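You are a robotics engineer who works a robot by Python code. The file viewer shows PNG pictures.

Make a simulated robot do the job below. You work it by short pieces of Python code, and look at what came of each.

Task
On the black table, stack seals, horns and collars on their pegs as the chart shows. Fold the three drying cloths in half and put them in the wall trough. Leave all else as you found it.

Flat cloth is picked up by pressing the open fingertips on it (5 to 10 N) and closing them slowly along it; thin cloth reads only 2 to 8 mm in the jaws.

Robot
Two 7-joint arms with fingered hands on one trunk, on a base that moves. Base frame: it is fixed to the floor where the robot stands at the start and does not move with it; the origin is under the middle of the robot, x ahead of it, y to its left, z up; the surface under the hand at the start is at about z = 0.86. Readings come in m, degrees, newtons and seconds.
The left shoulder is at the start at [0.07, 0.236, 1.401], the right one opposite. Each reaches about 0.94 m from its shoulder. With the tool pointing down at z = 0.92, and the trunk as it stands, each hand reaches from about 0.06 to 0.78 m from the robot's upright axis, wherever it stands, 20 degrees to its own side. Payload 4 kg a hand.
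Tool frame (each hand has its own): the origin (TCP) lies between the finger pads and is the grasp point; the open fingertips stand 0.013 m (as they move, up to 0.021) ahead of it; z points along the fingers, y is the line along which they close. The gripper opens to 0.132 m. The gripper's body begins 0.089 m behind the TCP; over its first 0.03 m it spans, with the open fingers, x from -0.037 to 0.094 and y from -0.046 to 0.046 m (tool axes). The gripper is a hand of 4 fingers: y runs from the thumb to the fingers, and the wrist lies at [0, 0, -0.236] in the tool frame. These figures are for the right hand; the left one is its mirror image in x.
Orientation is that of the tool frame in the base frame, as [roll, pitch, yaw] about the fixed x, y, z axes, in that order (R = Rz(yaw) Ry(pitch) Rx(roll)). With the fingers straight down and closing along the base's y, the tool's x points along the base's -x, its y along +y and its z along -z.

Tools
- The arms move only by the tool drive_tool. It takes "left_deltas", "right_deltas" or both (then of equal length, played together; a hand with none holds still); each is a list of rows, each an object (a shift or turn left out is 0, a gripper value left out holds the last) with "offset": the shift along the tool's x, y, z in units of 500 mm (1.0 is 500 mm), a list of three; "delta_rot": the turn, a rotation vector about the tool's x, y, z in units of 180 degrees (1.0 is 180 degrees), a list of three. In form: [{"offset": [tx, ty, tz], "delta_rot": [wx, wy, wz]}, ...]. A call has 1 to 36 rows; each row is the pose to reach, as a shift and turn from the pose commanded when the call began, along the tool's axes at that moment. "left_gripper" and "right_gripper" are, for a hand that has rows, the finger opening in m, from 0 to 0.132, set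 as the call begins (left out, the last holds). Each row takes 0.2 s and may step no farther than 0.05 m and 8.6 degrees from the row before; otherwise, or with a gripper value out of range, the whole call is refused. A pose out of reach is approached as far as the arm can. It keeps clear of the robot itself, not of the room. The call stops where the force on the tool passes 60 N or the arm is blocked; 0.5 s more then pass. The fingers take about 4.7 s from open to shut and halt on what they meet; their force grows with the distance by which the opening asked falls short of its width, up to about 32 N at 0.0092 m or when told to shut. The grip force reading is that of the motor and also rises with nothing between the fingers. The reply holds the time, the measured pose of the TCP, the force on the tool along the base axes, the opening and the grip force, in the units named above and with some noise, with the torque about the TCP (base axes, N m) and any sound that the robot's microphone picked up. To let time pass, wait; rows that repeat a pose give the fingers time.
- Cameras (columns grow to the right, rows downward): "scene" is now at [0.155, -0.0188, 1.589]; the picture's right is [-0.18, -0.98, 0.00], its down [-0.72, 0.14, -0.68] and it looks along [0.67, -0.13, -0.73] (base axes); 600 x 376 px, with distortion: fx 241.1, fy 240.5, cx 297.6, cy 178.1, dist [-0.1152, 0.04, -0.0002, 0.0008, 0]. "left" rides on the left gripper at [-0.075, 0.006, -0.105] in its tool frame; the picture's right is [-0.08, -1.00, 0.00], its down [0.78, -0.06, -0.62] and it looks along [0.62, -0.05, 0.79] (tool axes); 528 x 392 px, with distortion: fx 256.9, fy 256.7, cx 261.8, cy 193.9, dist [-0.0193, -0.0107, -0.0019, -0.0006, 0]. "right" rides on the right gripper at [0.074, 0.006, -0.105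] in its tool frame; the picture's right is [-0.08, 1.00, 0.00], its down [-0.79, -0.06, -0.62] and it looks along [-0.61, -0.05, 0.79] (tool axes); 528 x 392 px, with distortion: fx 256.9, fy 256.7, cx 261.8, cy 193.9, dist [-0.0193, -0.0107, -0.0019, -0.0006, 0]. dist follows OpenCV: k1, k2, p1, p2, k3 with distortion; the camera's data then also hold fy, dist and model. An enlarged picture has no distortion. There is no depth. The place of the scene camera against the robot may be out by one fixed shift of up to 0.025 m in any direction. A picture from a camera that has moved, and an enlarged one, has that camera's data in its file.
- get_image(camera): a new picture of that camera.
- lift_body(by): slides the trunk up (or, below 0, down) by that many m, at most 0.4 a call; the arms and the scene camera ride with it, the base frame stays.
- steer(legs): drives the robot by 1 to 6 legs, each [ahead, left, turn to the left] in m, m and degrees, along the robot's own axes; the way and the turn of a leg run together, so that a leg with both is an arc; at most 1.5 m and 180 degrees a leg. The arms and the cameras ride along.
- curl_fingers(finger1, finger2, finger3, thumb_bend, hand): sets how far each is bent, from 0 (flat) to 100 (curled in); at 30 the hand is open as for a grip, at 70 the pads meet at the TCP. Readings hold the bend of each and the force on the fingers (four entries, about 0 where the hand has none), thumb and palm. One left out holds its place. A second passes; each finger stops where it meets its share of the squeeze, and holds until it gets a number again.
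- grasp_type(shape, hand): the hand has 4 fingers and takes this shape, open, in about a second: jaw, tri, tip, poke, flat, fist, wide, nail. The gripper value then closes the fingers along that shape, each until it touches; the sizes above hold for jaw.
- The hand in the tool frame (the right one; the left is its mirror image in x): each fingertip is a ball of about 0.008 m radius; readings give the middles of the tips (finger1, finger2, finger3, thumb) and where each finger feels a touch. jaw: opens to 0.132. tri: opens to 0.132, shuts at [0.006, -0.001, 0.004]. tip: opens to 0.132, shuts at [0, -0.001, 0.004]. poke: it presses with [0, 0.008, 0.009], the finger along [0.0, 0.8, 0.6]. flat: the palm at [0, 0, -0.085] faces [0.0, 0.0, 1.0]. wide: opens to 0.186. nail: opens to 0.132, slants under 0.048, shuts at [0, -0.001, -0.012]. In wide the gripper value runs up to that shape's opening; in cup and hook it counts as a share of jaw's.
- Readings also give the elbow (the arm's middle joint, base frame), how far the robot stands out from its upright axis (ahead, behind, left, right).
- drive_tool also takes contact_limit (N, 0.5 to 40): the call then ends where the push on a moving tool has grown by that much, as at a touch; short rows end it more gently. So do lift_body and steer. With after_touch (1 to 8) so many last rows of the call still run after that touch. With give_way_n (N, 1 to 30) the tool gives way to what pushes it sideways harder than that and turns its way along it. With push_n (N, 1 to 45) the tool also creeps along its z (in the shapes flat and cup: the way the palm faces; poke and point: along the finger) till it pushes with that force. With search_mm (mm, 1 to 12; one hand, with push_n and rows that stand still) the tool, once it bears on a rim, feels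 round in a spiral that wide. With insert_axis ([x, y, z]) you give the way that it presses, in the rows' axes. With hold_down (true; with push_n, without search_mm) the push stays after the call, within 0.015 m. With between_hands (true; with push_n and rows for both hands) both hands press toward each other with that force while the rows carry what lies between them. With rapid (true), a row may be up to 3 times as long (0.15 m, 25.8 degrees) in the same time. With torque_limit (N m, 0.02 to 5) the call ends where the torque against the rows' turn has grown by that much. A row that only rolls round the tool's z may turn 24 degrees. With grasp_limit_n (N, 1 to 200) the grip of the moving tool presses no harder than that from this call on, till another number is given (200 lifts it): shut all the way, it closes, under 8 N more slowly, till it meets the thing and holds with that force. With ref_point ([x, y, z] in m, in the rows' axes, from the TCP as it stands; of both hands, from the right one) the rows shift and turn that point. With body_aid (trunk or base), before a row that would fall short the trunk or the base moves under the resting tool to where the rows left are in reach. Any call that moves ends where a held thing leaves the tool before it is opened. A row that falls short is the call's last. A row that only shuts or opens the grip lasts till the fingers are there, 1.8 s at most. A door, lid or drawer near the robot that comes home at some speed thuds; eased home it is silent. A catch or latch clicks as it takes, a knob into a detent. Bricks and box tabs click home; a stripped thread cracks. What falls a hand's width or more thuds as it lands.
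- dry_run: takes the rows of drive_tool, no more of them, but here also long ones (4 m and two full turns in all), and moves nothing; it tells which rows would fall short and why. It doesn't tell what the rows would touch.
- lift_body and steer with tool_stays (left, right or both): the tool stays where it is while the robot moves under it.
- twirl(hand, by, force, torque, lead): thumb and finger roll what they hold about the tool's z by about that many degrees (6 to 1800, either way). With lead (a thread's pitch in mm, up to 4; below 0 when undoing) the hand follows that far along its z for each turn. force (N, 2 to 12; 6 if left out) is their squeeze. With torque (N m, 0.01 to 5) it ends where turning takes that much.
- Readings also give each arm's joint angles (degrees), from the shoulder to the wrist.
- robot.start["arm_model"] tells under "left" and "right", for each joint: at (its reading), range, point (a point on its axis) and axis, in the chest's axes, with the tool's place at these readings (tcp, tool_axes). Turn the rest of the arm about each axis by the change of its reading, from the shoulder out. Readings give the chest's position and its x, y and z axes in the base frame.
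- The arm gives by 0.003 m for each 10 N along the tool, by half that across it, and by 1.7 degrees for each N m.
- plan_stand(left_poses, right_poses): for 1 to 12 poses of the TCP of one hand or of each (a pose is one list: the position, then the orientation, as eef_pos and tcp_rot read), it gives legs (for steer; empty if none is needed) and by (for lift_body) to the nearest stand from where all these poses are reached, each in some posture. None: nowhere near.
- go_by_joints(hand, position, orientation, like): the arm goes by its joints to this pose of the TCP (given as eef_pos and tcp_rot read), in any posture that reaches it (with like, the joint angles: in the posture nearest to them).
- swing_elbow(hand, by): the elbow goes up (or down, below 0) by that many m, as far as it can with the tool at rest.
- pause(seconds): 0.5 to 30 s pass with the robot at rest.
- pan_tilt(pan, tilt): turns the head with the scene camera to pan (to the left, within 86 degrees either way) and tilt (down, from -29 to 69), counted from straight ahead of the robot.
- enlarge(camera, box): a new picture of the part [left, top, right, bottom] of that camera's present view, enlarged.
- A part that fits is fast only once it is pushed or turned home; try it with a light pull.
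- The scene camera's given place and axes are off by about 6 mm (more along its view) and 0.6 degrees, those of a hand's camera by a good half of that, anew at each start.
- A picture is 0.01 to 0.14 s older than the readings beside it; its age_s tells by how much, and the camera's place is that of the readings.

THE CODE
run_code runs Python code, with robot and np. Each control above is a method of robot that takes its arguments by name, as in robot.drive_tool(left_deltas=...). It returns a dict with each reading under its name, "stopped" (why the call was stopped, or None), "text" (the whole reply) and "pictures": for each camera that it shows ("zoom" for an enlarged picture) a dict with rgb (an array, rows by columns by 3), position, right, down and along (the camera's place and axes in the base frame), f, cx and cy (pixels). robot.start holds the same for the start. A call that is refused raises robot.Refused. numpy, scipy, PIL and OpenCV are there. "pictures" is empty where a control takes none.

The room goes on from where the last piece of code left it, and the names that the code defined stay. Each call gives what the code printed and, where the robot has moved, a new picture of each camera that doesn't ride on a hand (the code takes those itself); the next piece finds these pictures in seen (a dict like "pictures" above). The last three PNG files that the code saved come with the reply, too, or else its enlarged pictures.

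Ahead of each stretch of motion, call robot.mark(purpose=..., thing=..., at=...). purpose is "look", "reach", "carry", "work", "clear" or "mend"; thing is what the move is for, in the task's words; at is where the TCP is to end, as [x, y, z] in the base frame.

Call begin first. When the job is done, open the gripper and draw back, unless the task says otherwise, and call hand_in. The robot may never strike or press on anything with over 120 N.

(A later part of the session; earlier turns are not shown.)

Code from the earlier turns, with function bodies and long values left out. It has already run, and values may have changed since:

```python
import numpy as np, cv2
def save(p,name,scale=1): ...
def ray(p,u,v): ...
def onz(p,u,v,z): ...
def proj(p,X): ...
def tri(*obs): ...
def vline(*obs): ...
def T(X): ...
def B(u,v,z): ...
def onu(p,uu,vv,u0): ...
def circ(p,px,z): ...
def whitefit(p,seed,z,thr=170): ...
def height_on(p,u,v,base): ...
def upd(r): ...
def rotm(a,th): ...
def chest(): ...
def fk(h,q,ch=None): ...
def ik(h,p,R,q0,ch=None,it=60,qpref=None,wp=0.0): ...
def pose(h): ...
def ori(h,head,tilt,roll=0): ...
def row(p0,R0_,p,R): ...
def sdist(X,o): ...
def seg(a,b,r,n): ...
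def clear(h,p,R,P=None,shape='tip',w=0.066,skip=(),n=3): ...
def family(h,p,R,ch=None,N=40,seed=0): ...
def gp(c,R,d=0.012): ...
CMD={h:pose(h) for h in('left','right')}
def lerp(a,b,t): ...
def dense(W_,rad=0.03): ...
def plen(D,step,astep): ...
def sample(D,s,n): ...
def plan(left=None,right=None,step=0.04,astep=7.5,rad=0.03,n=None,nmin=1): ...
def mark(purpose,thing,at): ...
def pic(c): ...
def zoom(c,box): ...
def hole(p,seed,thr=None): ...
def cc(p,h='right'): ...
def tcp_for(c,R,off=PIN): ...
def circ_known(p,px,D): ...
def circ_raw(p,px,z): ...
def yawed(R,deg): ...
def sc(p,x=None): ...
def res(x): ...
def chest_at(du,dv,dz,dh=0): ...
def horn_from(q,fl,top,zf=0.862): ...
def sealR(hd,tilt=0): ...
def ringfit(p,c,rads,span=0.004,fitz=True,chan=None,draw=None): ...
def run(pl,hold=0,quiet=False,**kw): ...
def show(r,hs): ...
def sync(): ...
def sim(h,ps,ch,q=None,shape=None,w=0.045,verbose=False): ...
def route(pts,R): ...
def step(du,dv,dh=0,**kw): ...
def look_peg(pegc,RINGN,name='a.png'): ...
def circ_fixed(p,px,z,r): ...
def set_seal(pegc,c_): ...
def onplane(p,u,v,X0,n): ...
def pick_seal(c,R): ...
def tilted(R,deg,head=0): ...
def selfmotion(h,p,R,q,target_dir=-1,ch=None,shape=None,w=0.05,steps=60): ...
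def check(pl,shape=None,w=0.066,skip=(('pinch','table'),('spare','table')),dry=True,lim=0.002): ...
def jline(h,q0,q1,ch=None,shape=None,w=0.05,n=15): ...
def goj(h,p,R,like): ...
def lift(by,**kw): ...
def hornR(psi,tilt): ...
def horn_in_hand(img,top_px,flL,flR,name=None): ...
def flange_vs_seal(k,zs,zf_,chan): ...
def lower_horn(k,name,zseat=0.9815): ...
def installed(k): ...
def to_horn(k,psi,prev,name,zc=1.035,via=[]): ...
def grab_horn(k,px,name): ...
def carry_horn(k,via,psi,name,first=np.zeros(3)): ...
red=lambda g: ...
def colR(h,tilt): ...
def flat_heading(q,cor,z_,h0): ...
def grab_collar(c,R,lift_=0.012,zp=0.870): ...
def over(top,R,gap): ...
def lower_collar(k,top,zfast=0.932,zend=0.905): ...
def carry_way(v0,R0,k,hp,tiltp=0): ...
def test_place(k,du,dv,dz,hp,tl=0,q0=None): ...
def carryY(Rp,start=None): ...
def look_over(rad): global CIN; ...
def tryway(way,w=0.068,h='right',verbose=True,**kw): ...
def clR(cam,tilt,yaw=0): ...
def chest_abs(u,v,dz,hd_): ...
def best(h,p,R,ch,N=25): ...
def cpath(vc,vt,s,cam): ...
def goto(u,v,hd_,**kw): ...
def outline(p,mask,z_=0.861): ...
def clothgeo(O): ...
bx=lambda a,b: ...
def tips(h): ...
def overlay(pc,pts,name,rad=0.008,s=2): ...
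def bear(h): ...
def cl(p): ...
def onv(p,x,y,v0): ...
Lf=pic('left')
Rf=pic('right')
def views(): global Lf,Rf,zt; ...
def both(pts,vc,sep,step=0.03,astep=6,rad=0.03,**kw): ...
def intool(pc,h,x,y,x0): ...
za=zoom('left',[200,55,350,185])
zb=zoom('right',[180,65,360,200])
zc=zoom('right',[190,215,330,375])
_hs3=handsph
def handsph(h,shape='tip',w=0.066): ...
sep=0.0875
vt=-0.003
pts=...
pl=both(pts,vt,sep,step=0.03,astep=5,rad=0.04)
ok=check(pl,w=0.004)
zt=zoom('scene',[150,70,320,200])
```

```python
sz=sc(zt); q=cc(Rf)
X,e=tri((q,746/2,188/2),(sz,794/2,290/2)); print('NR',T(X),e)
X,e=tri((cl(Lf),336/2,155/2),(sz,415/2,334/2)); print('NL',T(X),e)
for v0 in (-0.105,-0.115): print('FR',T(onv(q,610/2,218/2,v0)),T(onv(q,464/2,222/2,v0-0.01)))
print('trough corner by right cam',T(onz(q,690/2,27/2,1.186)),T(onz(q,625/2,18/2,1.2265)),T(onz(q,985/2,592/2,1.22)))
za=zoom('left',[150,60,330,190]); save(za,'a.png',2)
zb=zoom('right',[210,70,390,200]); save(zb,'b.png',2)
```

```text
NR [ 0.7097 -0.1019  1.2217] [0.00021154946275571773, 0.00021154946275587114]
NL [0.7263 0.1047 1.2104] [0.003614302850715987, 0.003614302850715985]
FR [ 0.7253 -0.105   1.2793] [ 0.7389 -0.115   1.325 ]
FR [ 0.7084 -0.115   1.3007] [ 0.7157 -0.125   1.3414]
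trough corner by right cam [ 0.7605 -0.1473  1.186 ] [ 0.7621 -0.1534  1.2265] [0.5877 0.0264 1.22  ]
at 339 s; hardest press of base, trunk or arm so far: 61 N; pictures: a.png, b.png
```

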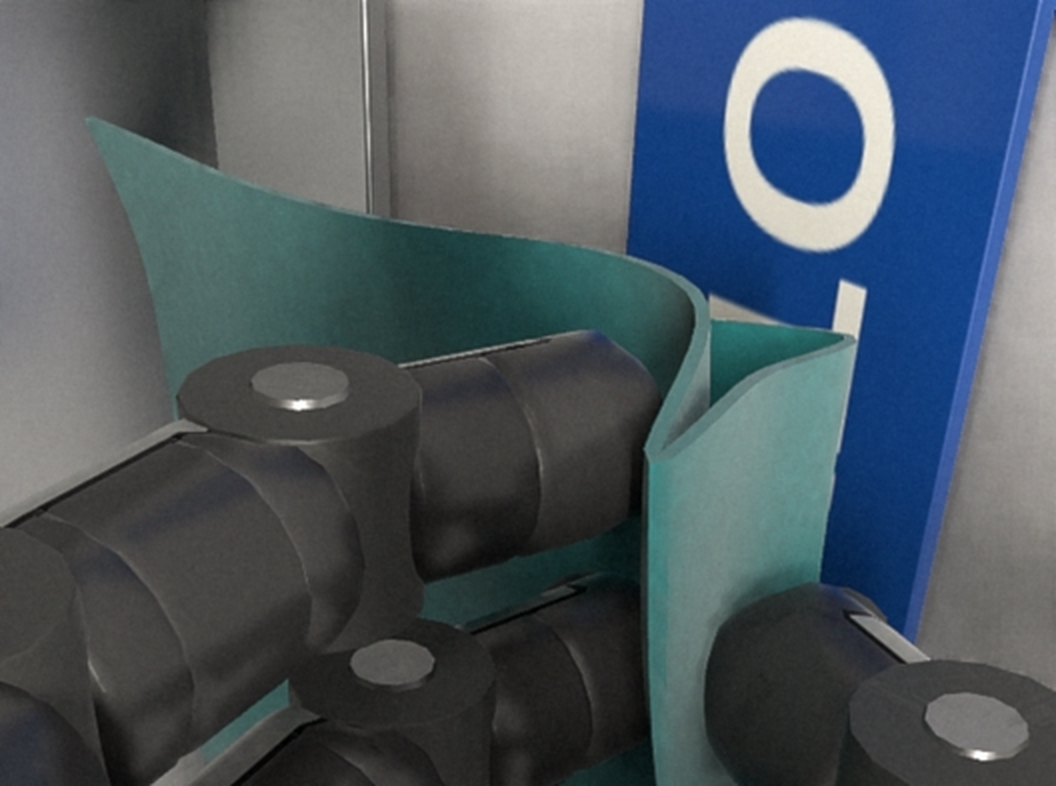

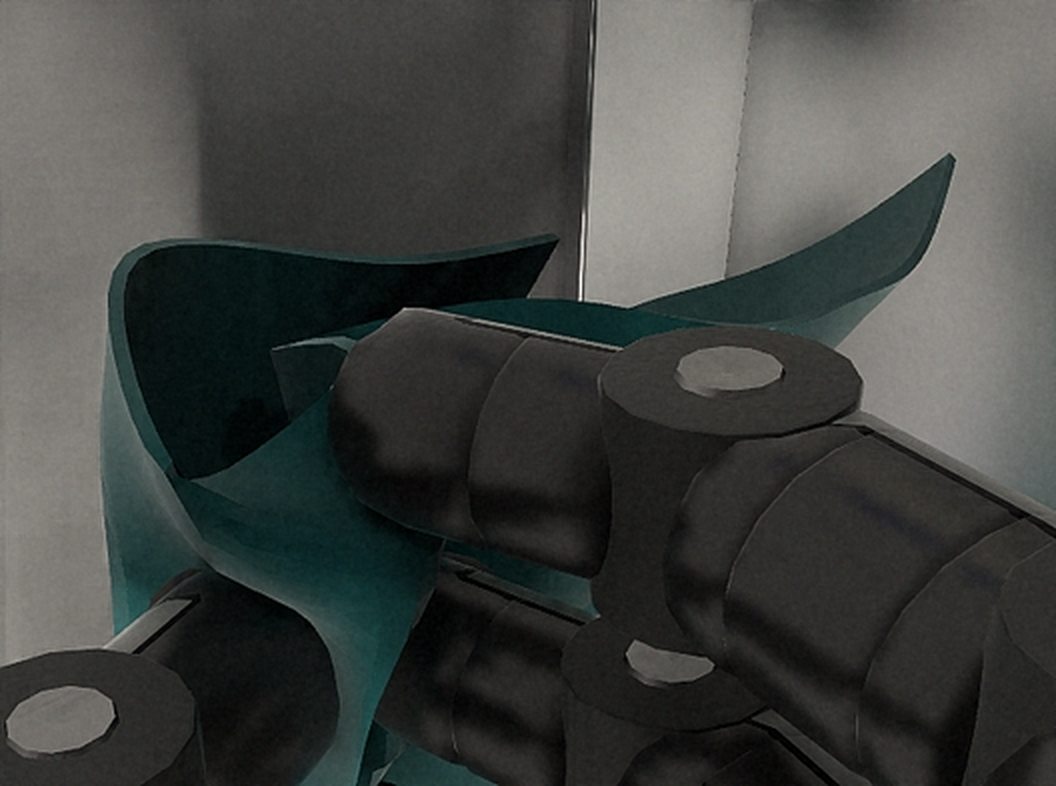

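```python
pts=[(0.712,vt,1.318,45),(0.704,vt,1.302,44),(0.706,vt,1.275,42)]
pl=both(pts,vt,sep,step=0.012,astep=3,rad=0.008)
assert check(pl,w=0.004)
r=run(pl)
views(); zt=zoom('scene',[150,80,320,200]); save(zt,'c.png',2)
```

```text
left 8 rows; ikerr 0.000 q [  53.   -0.  -10.   76.  -31.  -87. -140.] margins [114.  21. 137.  64.  52.  25.  32.] elbow [0.2787 0.1803 1.2706] [(0.016, 2, 'pinch', 'wall'), (0.051, 7, 'pinch', 'tback'), (0.071, 7, 'body', 'wall'), (0.077, 7, 'pinch', 'tfloor'), (0.087, 7, 'pinch', 'tlip')]
right 8 rows; ikerr 0.000 q [  57.   -3.  -21.   71.  -38.  -86. -122.] margins [110.  19. 126.  69.  45.  26.  50.] elbow [ 0.2873 -0.254   1.2897] [(0.027, 2, 'pinch', 'wall'), (0.045, 7, 'pinch', 'tR'), (0.052, 7, 'pinch', 'tback'), (0.068, 7, 'pinch', 'tfloor'), (0.073, 7, 'pinch', 'tlip')]
['every row is in reach']
left T [0.7172 0.0847 1.2828] err [ 0.0002  0.0002 -0.0012] ang 0.3 F [-0.6, -1.9, 0.0] w 0.0014 ff [0.0, 0.1, 0.1, 0.0, 0.1] touch None q [53.1, -0.5, -9.2, 77.4, -32.1, -88.2, -138.5] elb [0.2763 0.1787 1.2691]
right T [ 0.7067 -0.0907  1.2745] err [ 0.0007 -0.0002 -0.0005] ang 0.3 F [0.9, 2.2, -0.3] w 0.001 ff [0.1, 0.0, 0.0, 0.0, 0.0] touch None q [56.7, -3.1, -20.4, 72.6, -38.8, -86.4, -120.6] elb [ 0.2857 -0.2544  1.2882]
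  t 341.1 stopped None {'hardest press of base, trunk or arm so far': '61 N', 'stops so far': 1} chest z 1.4525
at 341 s; hardest press of base, trunk or arm so far: 61 N; pictures: scene, a.png, b.png, c.png
```

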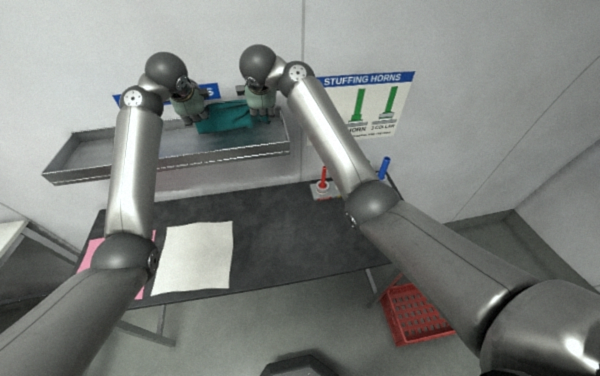

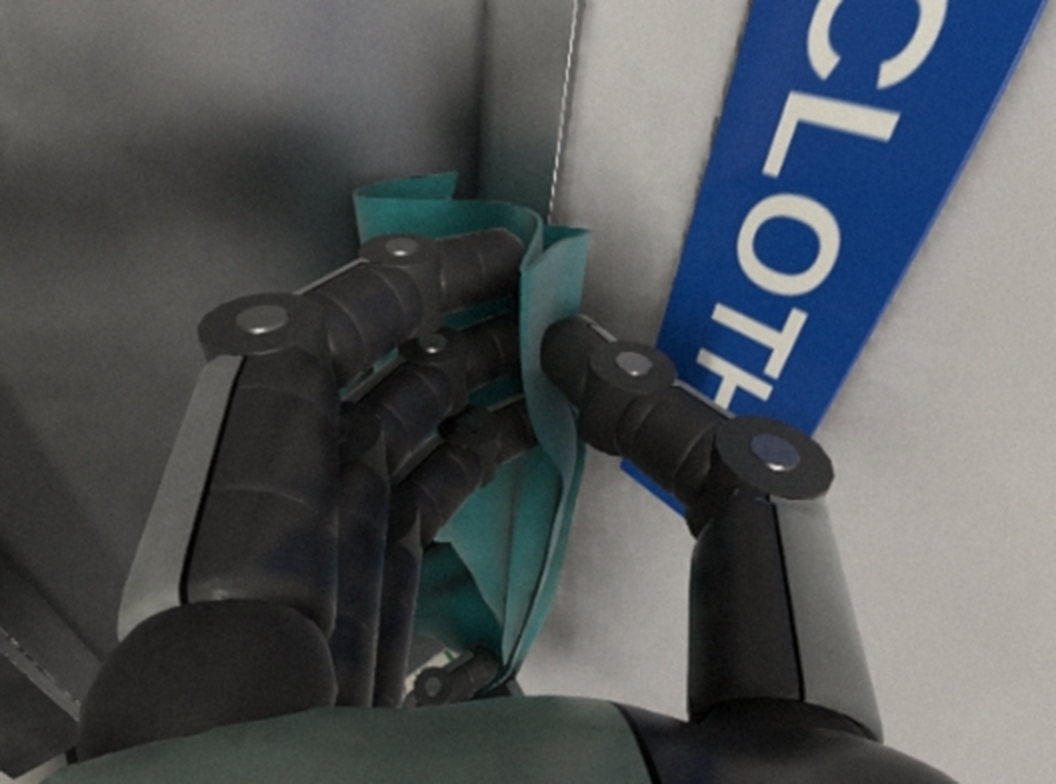

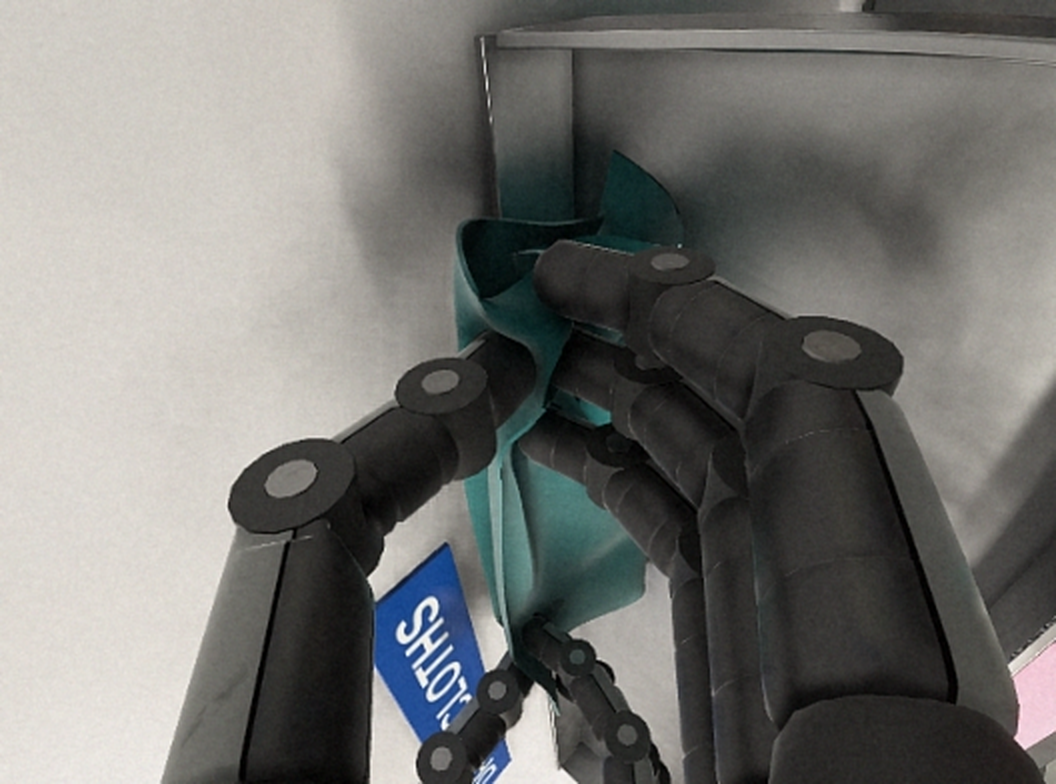

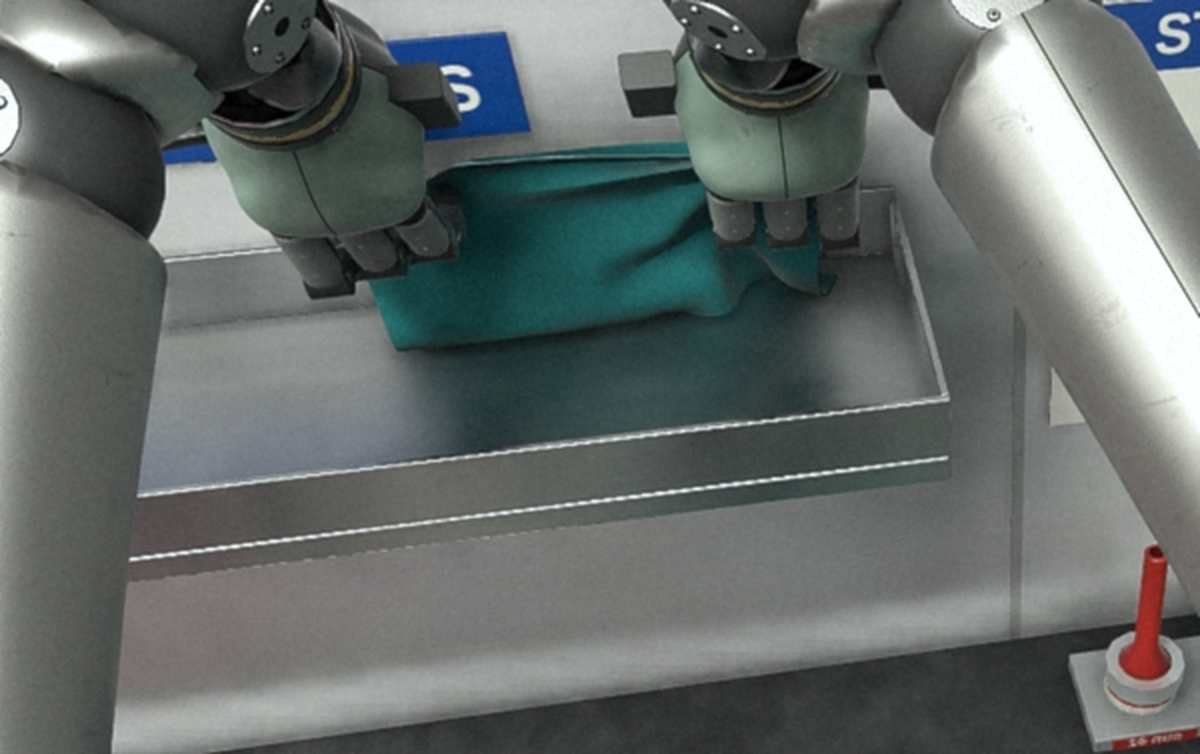

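```python
pts=[(0.704,vt,1.262,40),(0.69,vt,1.248,36)]
pl=both(pts,vt,sep,step=0.012,astep=3,rad=0.008)
assert check(pl,w=0.004)
r=run(pl)
views(); zt=zoom('scene',[150,80,320,200]); save(zt,'c.png',2)
```

```text
left 3 rows; ikerr 0.000 q [  52.   -3.   -6.   75.  -33.  -92. -140.] margins [117.  20. 138.  69.  51.  23.  32.] elbow [0.2753 0.1674 1.2656] [(0.02, 0, 'pinch', 'wall'), (0.041, 1, 'pinch', 'tback'), (0.051, 2, 'pinch', 'tfloor'), (0.062, 2, 'pinch', 'tlip'), (0.07, 0, 'body', 'wall')]
right 3 rows; ikerr 0.000 q [  56.   -6.  -16.   70.  -41.  -90. -122.] margins [113.  17. 127.  68.  43.  25.  50.] elbow [ 0.2819 -0.2389  1.2824] [(0.028, 2, 'pinch', 'tR'), (0.031, 0, 'pinch', 'wall'), (0.042, 2, 'pinch', 'tfloor'), (0.043, 1, 'pinch', 'tback'), (0.047, 2, 'pinch', 'tlip')]
['every row is in reach']
left T [0.7012 0.0843 1.257 ] err [ 0.0002 -0.0002  0.    ] ang 0.2 F [-0.6, -1.9, 0.1] w 0.0014 ff [0.0, 0.0, 0.0, 0.0, 0.0] touch None q [52.0, -3.2, -5.2, 76.3, -34.2, -92.8, -140.0] elb [0.2724 0.1649 1.264 ]
right T [ 0.6891 -0.0912  1.2481] err [-0.0009 -0.0007  0.0001] ang 0.5 F [0.6, 1.7, -0.3] w 0.0012 ff [0.0, 0.0, 0.1, 0.1, 0.0] touch None q [54.7, -6.3, -15.1, 71.4, -41.8, -91.2, -122.4] elb [ 0.2781 -0.2372  1.2789]
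  t 342.9 stopped None {'hardest press of base, trunk or arm so far': '61 N', 'stops so far': 1} chest z 1.4525
at 343 s; hardest press of base, trunk or arm so far: 61 N; pictures: scene, a.png, b.png, c.png
```

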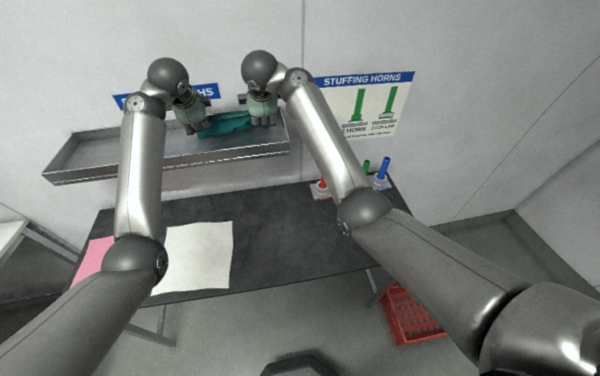

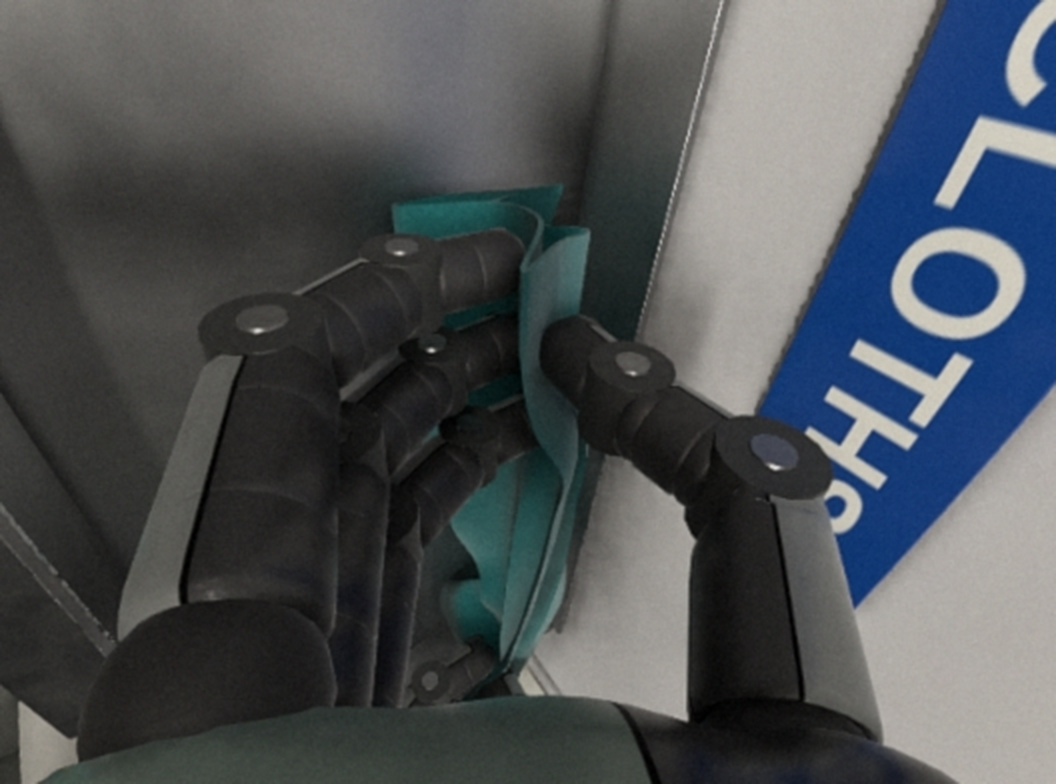

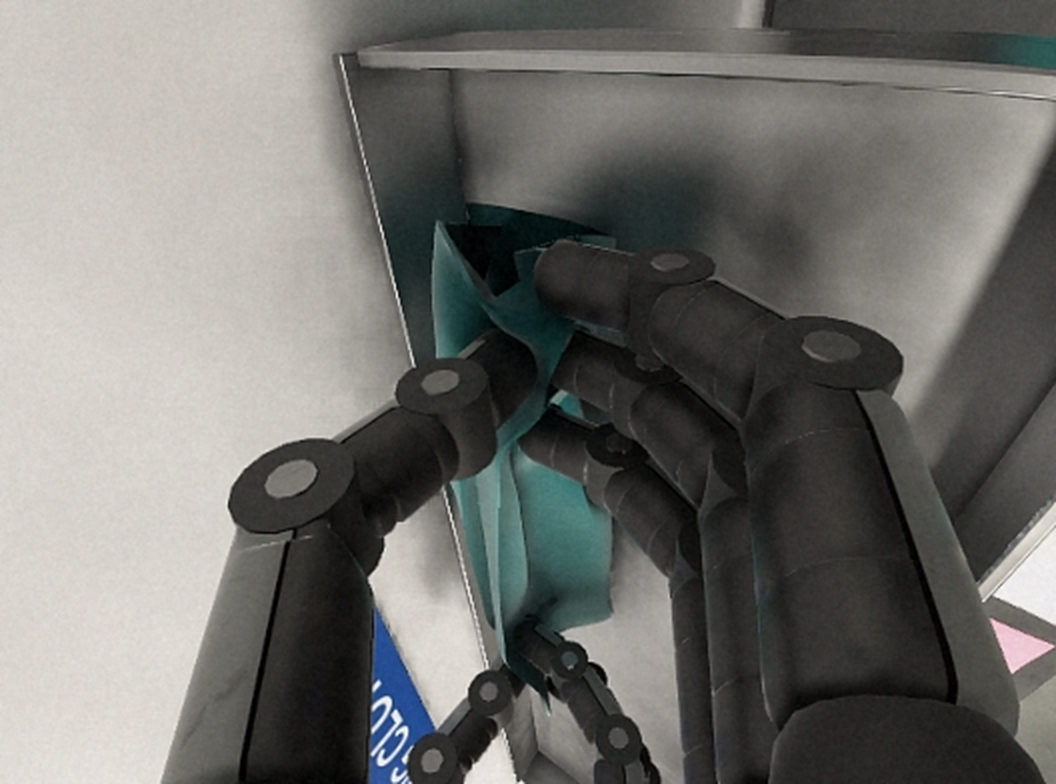

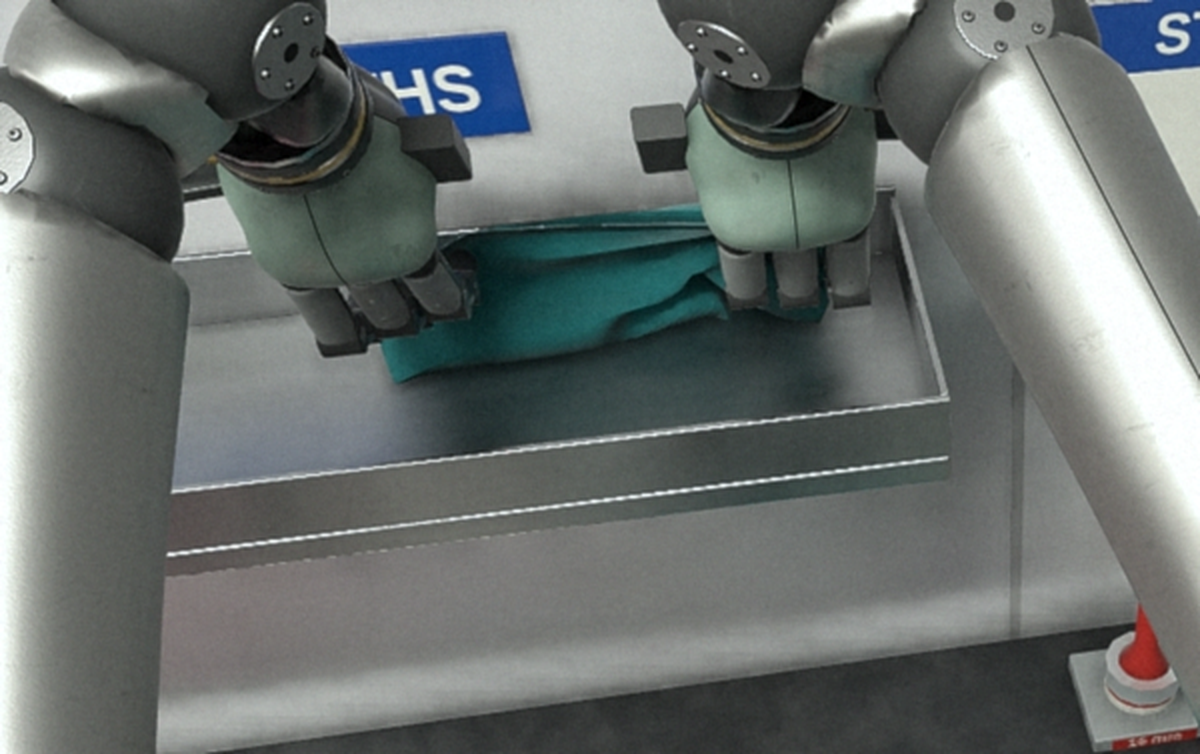

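```python
za=zoom('left',[180,70,320,175]); save(za,'a.png',2)
zb=zoom('right',[195,80,335,185]); save(zb,'b.png',2)
zc=zoom('left',[200,215,340,355]); save(zc,'c.png',2)
print(T(onz(cc(Rf),467/2,204/2,1.188)),T(onz(cl(Lf),562/2,185/2,1.188)),T(onz(cl(Lf),393/2,205/2,1.19)))
```

```text
[ 0.7589 -0.1031  1.188 ] [0.7497 0.1042 1.188 ] [0.6846 0.1067 1.19  ]
at 343 s; hardest press of base, trunk or arm so far: 61 N; pictures: a.png, b.png, c.png
```

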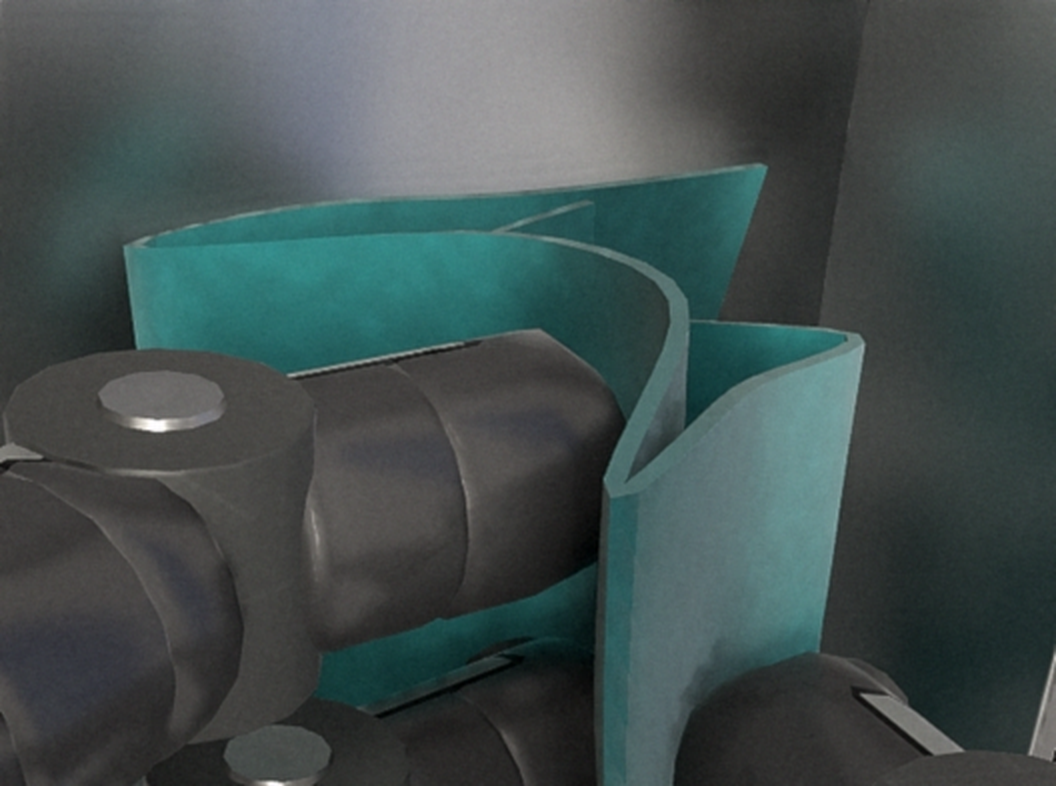

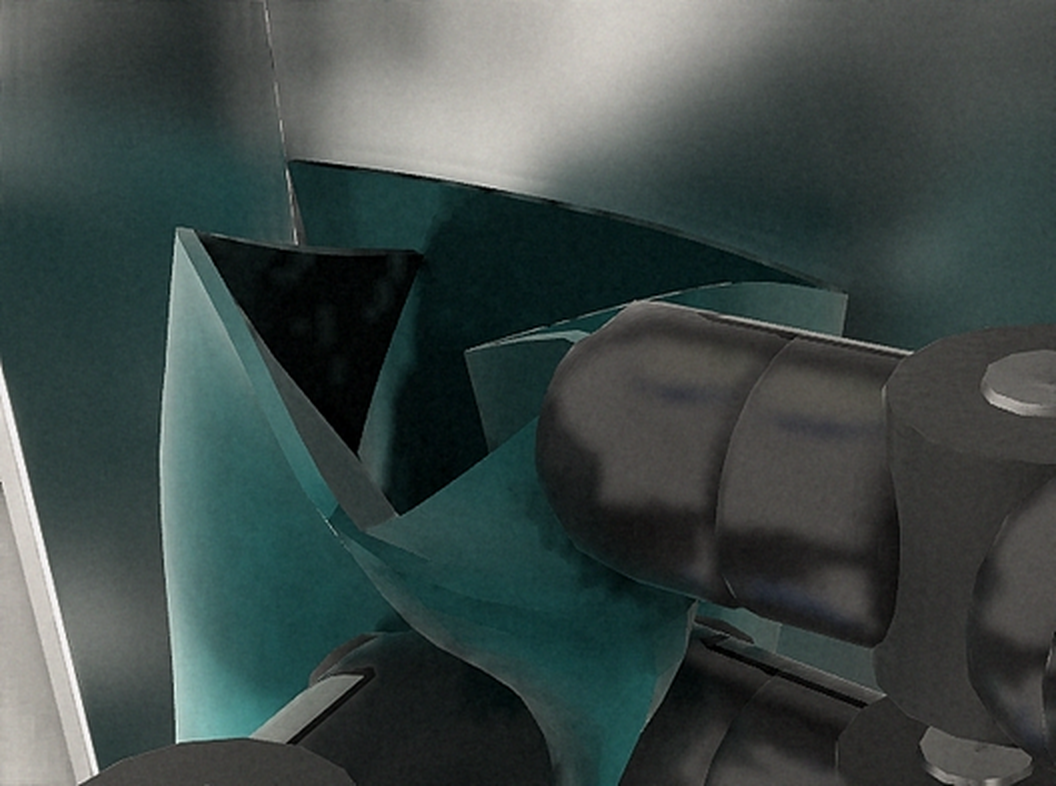

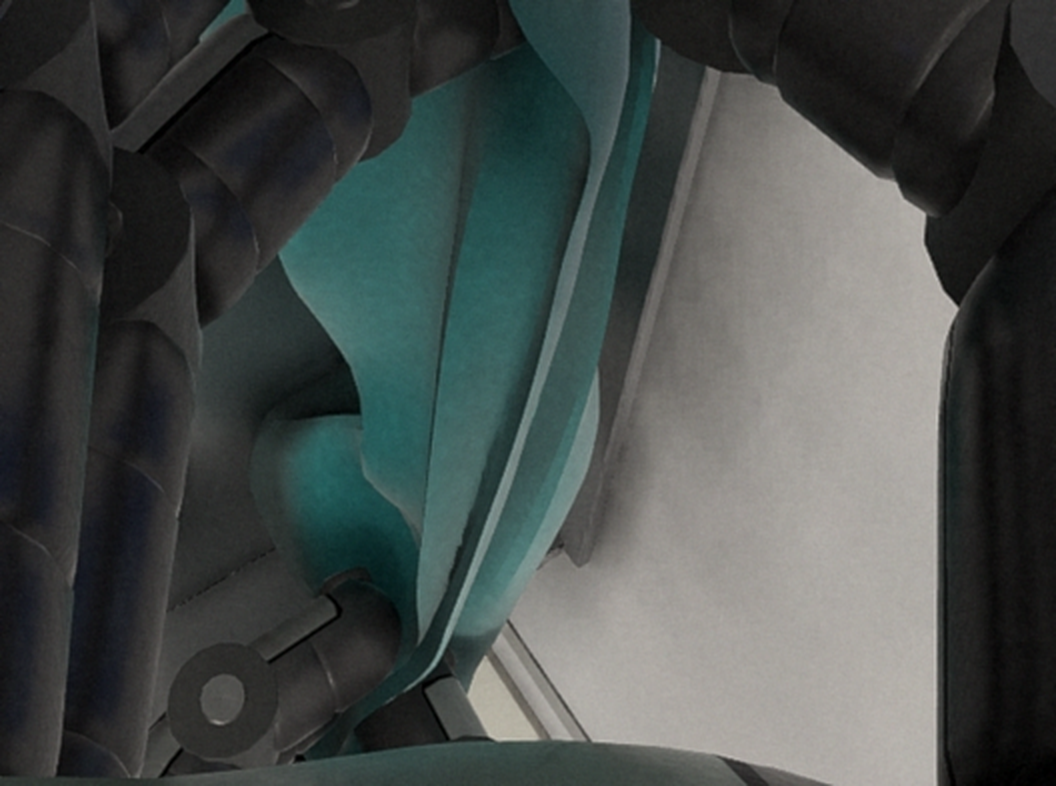

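```python
pts=[(0.667,vt,1.246,31),(0.654,vt,1.232,27),(0.648,vt,1.216,24)]
pl=both(pts,vt,sep,step=0.012,astep=3,rad=0.008)
assert check(pl,w=0.025)
r=run(pl)
views(); zt=zoom('scene',[150,80,320,200]); save(zt,'c.png',2)
```

```text
left 7 rows; ikerr 0.000 q [  51.   -8.    1.   74.  -35. -104. -143.] margins [117.  15. 142.  68.  49.  11.  29.] elbow [0.2688 0.1389 1.2611] [(0.015, 6, 'pinch', 'tlip'), (0.017, 6, 'pinch', 'tfloor'), (0.03, 0, 'pinch', 'wall'), (0.042, 0, 'pinch', 'tback'), (0.068, 6, 'body', 'tlip')]
right 7 rows; ikerr 0.000 q [  53.  -13.   -5.   69.  -43. -102. -126.] margins [115.  10. 133.  67.  41.  13.  46.] elbow [ 0.2692 -0.2036  1.2737] [(0.001, 6, 'pinch', 'tlip'), (0.008, 6, 'pinch', 'tfloor'), (0.021, 6, 'pinch', 'brkR4'), (0.023, 5, 'pinch', 'tR'), (0.034, 6, 'pinch', 'brkR3')]
['every row is in reach']
Traceback (most recent call last):
  File "code175", line 3, in <module>
    assert check(pl,w=0.025)
           ~~~~~^^^^^^^^^^^^
AssertionError
at 343 s; hardest press of base, trunk or arm so far: 61 N; pictures: scene
```

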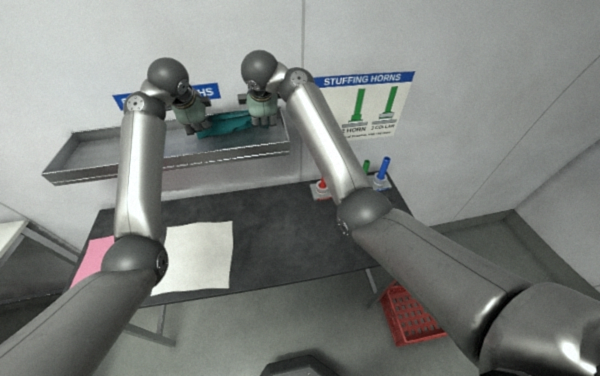

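```python
pts=[(0.667,vt,1.246,30),(0.656,vt,1.236,24),(0.651,vt,1.223,20)]
pl=both(pts,vt,sep,step=0.012,astep=3,rad=0.008)
assert check(pl,w=0.025)
r=run(pl)
views(); zt=zoom('scene',[150,80,320,200]); save(zt,'c.png',2)
```

```text
left 7 rows; ikerr 0.000 q [  55.   -9.    3.   69.  -34. -107. -145.] margins [115.  14. 143.  67.  49.   8.  27.] elbow [0.2811 0.1353 1.282 ] [(0.025, 6, 'pinch', 'tfloor'), (0.025, 6, 'pinch', 'tlip'), (0.03, 0, 'pinch', 'wall'), (0.042, 0, 'pinch', 'tback'), (0.08, 0, 'body', 'wall')]
right 7 rows; ikerr 0.000 q [  57.  -14.   -2.   63.  -42. -105. -128.] margins [113.   9. 133.  61.  41.  10.  44.] elbow [ 0.2796 -0.1972  1.295 ] [(0.011, 6, 'pinch', 'tlip'), (0.016, 6, 'pinch', 'tfloor'), (0.024, 5, 'pinch', 'tR'), (0.029, 6, 'pinch', 'brkR4'), (0.038, 6, 'pinch', 'brkR3')]
['every row is in reach']
left T [0.6618 0.0845 1.2326] err [-0.0002  0.      0.0006] ang 0.2 F [-0.5, -1.5, 0.0] w 0.0012 ff [0.1, 0.0, 0.0, 0.1, 0.1] touch None q [54.5, -9.5, 3.8, 70.8, -34.7, -107.7, -144.3] elb [0.2777 0.1324 1.2789]
right T [ 0.6506 -0.0913  1.2233] err [-0.0004 -0.0008  0.0003] ang 0.2 F [0.5, 1.5, -0.2] w 0.0007 ff [0.0, 0.0, 0.1, 0.0, 0.0] touch None q [56.2, -14.6, -1.9, 64.7, -42.7, -106.0, -128.3] elb [ 0.2761 -0.1951  1.292 ]
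  t 344.9 stopped None {'hardest press of base, trunk or arm so far': '61 N', 'stops so far': 1} chest z 1.4525
at 345 s; hardest press of base, trunk or arm so far: 61 N; pictures: scene, a.png, b.png, c.png
```

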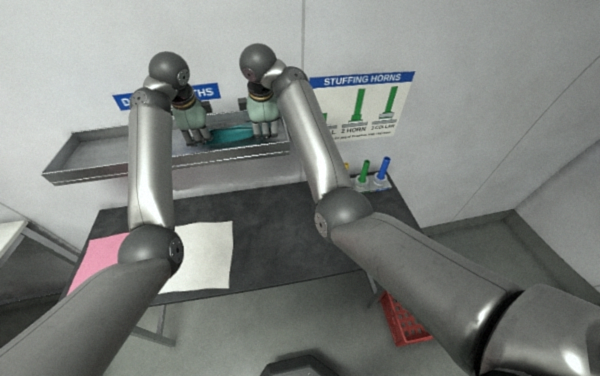

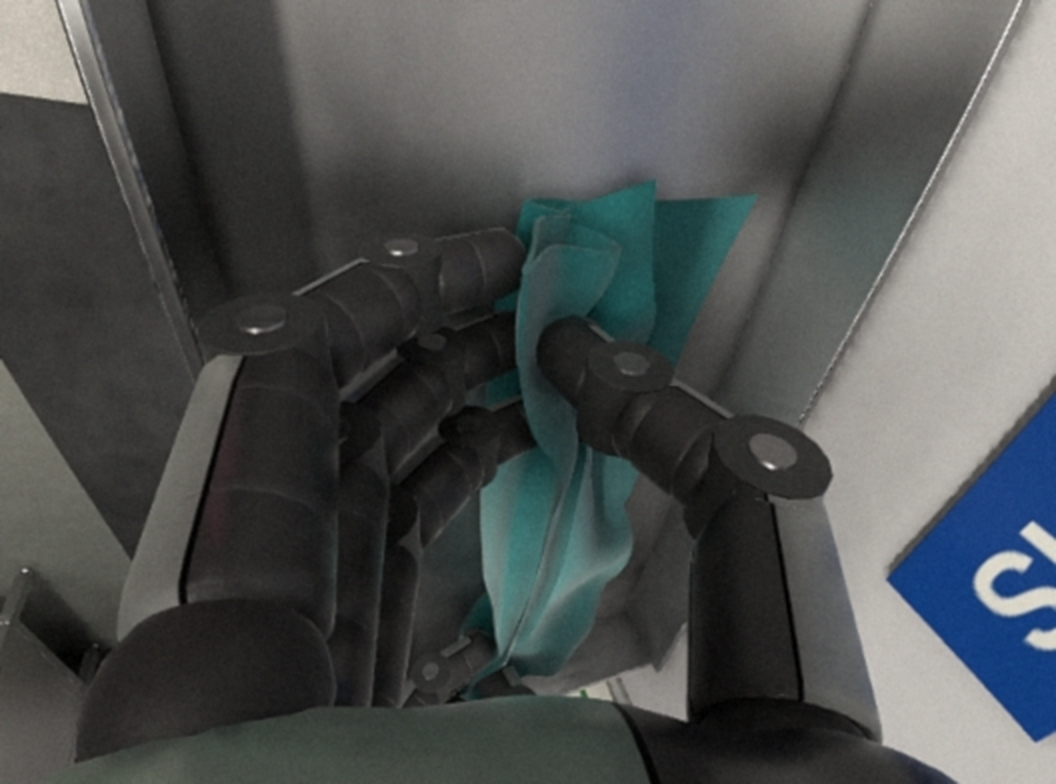

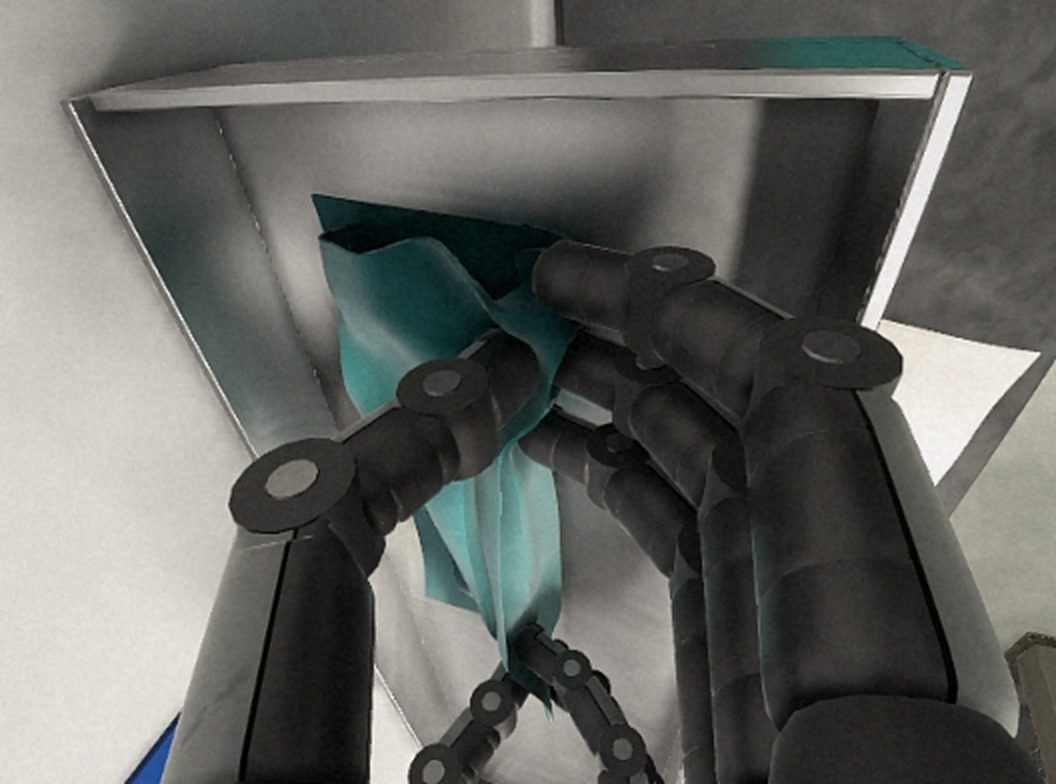

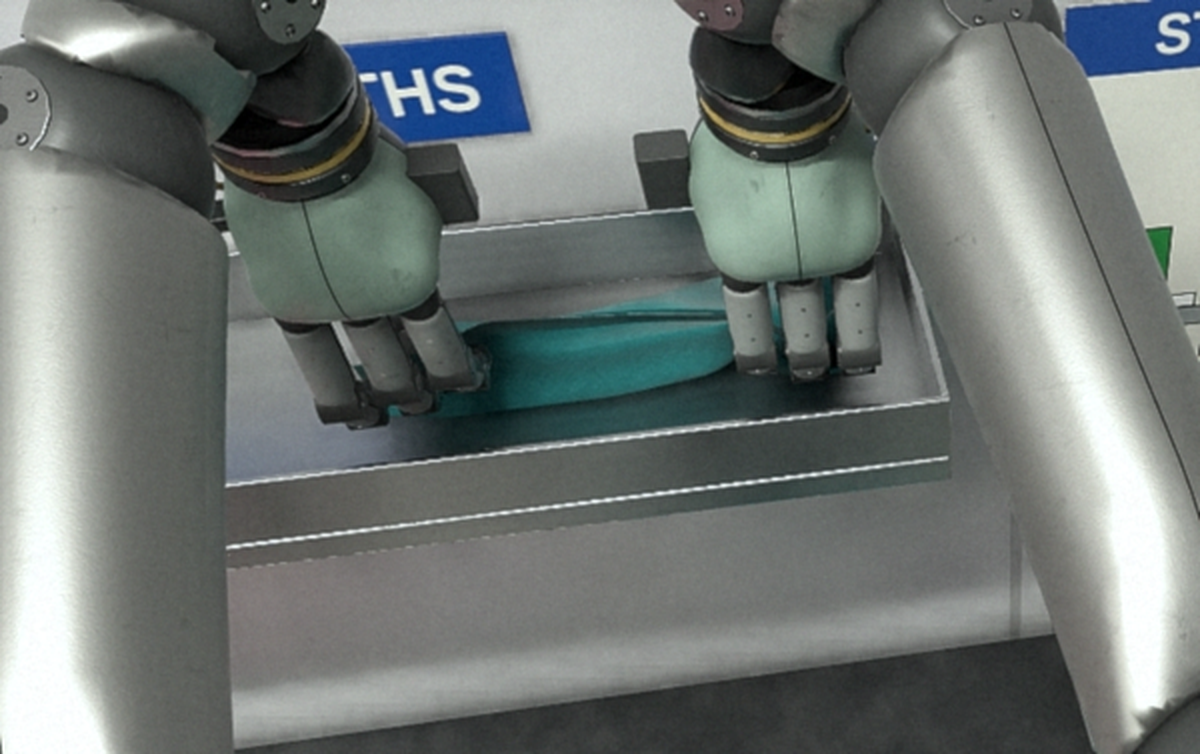

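```python
mark('clear','teal drying cloth',B(0.58,vt-sep,1.30))
r=run({h:[CMD[h]]*2 for h in('left','right')},left_gripper=0.022,right_gripper=0.022)
Lf0=pic('left'); Rf0=pic('right')
pts=[(0.635,vt,1.232,20),(0.615,vt,1.252,22),(0.60,vt,1.29,30)]
pl=both(pts,vt,sep,step=0.012,astep=3,rad=0.012)
ok=check(pl,w=0.022); print(ok)
save(Lf0,'a.png',2); save(Rf0,'b.png',2)
```

```text
left T [0.6622 0.0849 1.2321] err [ 0.0003  0.0004 -0.0005] ang 0.1 F [-0.1, 0.3, 0.1] w 0.0214 ff [0.1, 0.0, 0.0, 0.0, 0.0] touch None q [54.5, -9.4, 3.8, 70.7, -34.7, -107.6, -144.3] elb [0.2777 0.1324 1.2789]
right T [ 0.6506 -0.0908  1.2232] err [ 0.      0.0005 -0.0001] ang 0.1 F [0.2, 0.0, -0.2] w 0.0226 ff [0.1, 0.1, 0.0, 0.0, 0.0] touch None q [56.2, -14.6, -2.1, 64.7, -42.7, -105.9, -128.2] elb [ 0.2761 -0.1951  1.292 ]
  t 346.6 stopped None {'hardest press of base, trunk or arm so far': '61 N', 'stops so far': 1} chest z 1.4525
left 9 rows; ikerr 0.000 q [  48.  -14.    5.   93.  -37. -115. -146.] margins [114.   9. 141.  51.  47.   0.  26.] elbow [0.2546 0.1068 1.2514] [(0.02, 2, 'pinch', 'tlip'), (0.028, 0, 'pinch', 'tfloor'), (0.062, 0, 'pinch', 'tback'), (0.062, 0, 'pinch', 'wall'), (0.083, 0, 'body', 'tlip')]
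right 9 rows; ikerr 0.000 q [  49.  -20.   -1.   88.  -47. -115. -128.] margins [114.   3. 145.  56.  37.   0.  43.] elbow [ 0.2472 -0.1663  1.2603] [(0.006, 1, 'pinch', 'tlip'), (0.02, 0, 'pinch', 'tfloor'), (0.024, 0, 'pinch', 'tR'), (0.033, 0, 'pinch', 'brkR4'), (0.044, 0, 'pinch', 'brkR3')]
['every row is in reach']
True
at 347 s; hardest press of base, trunk or arm so far: 61 N; pictures: scene, a.png, b.png
```

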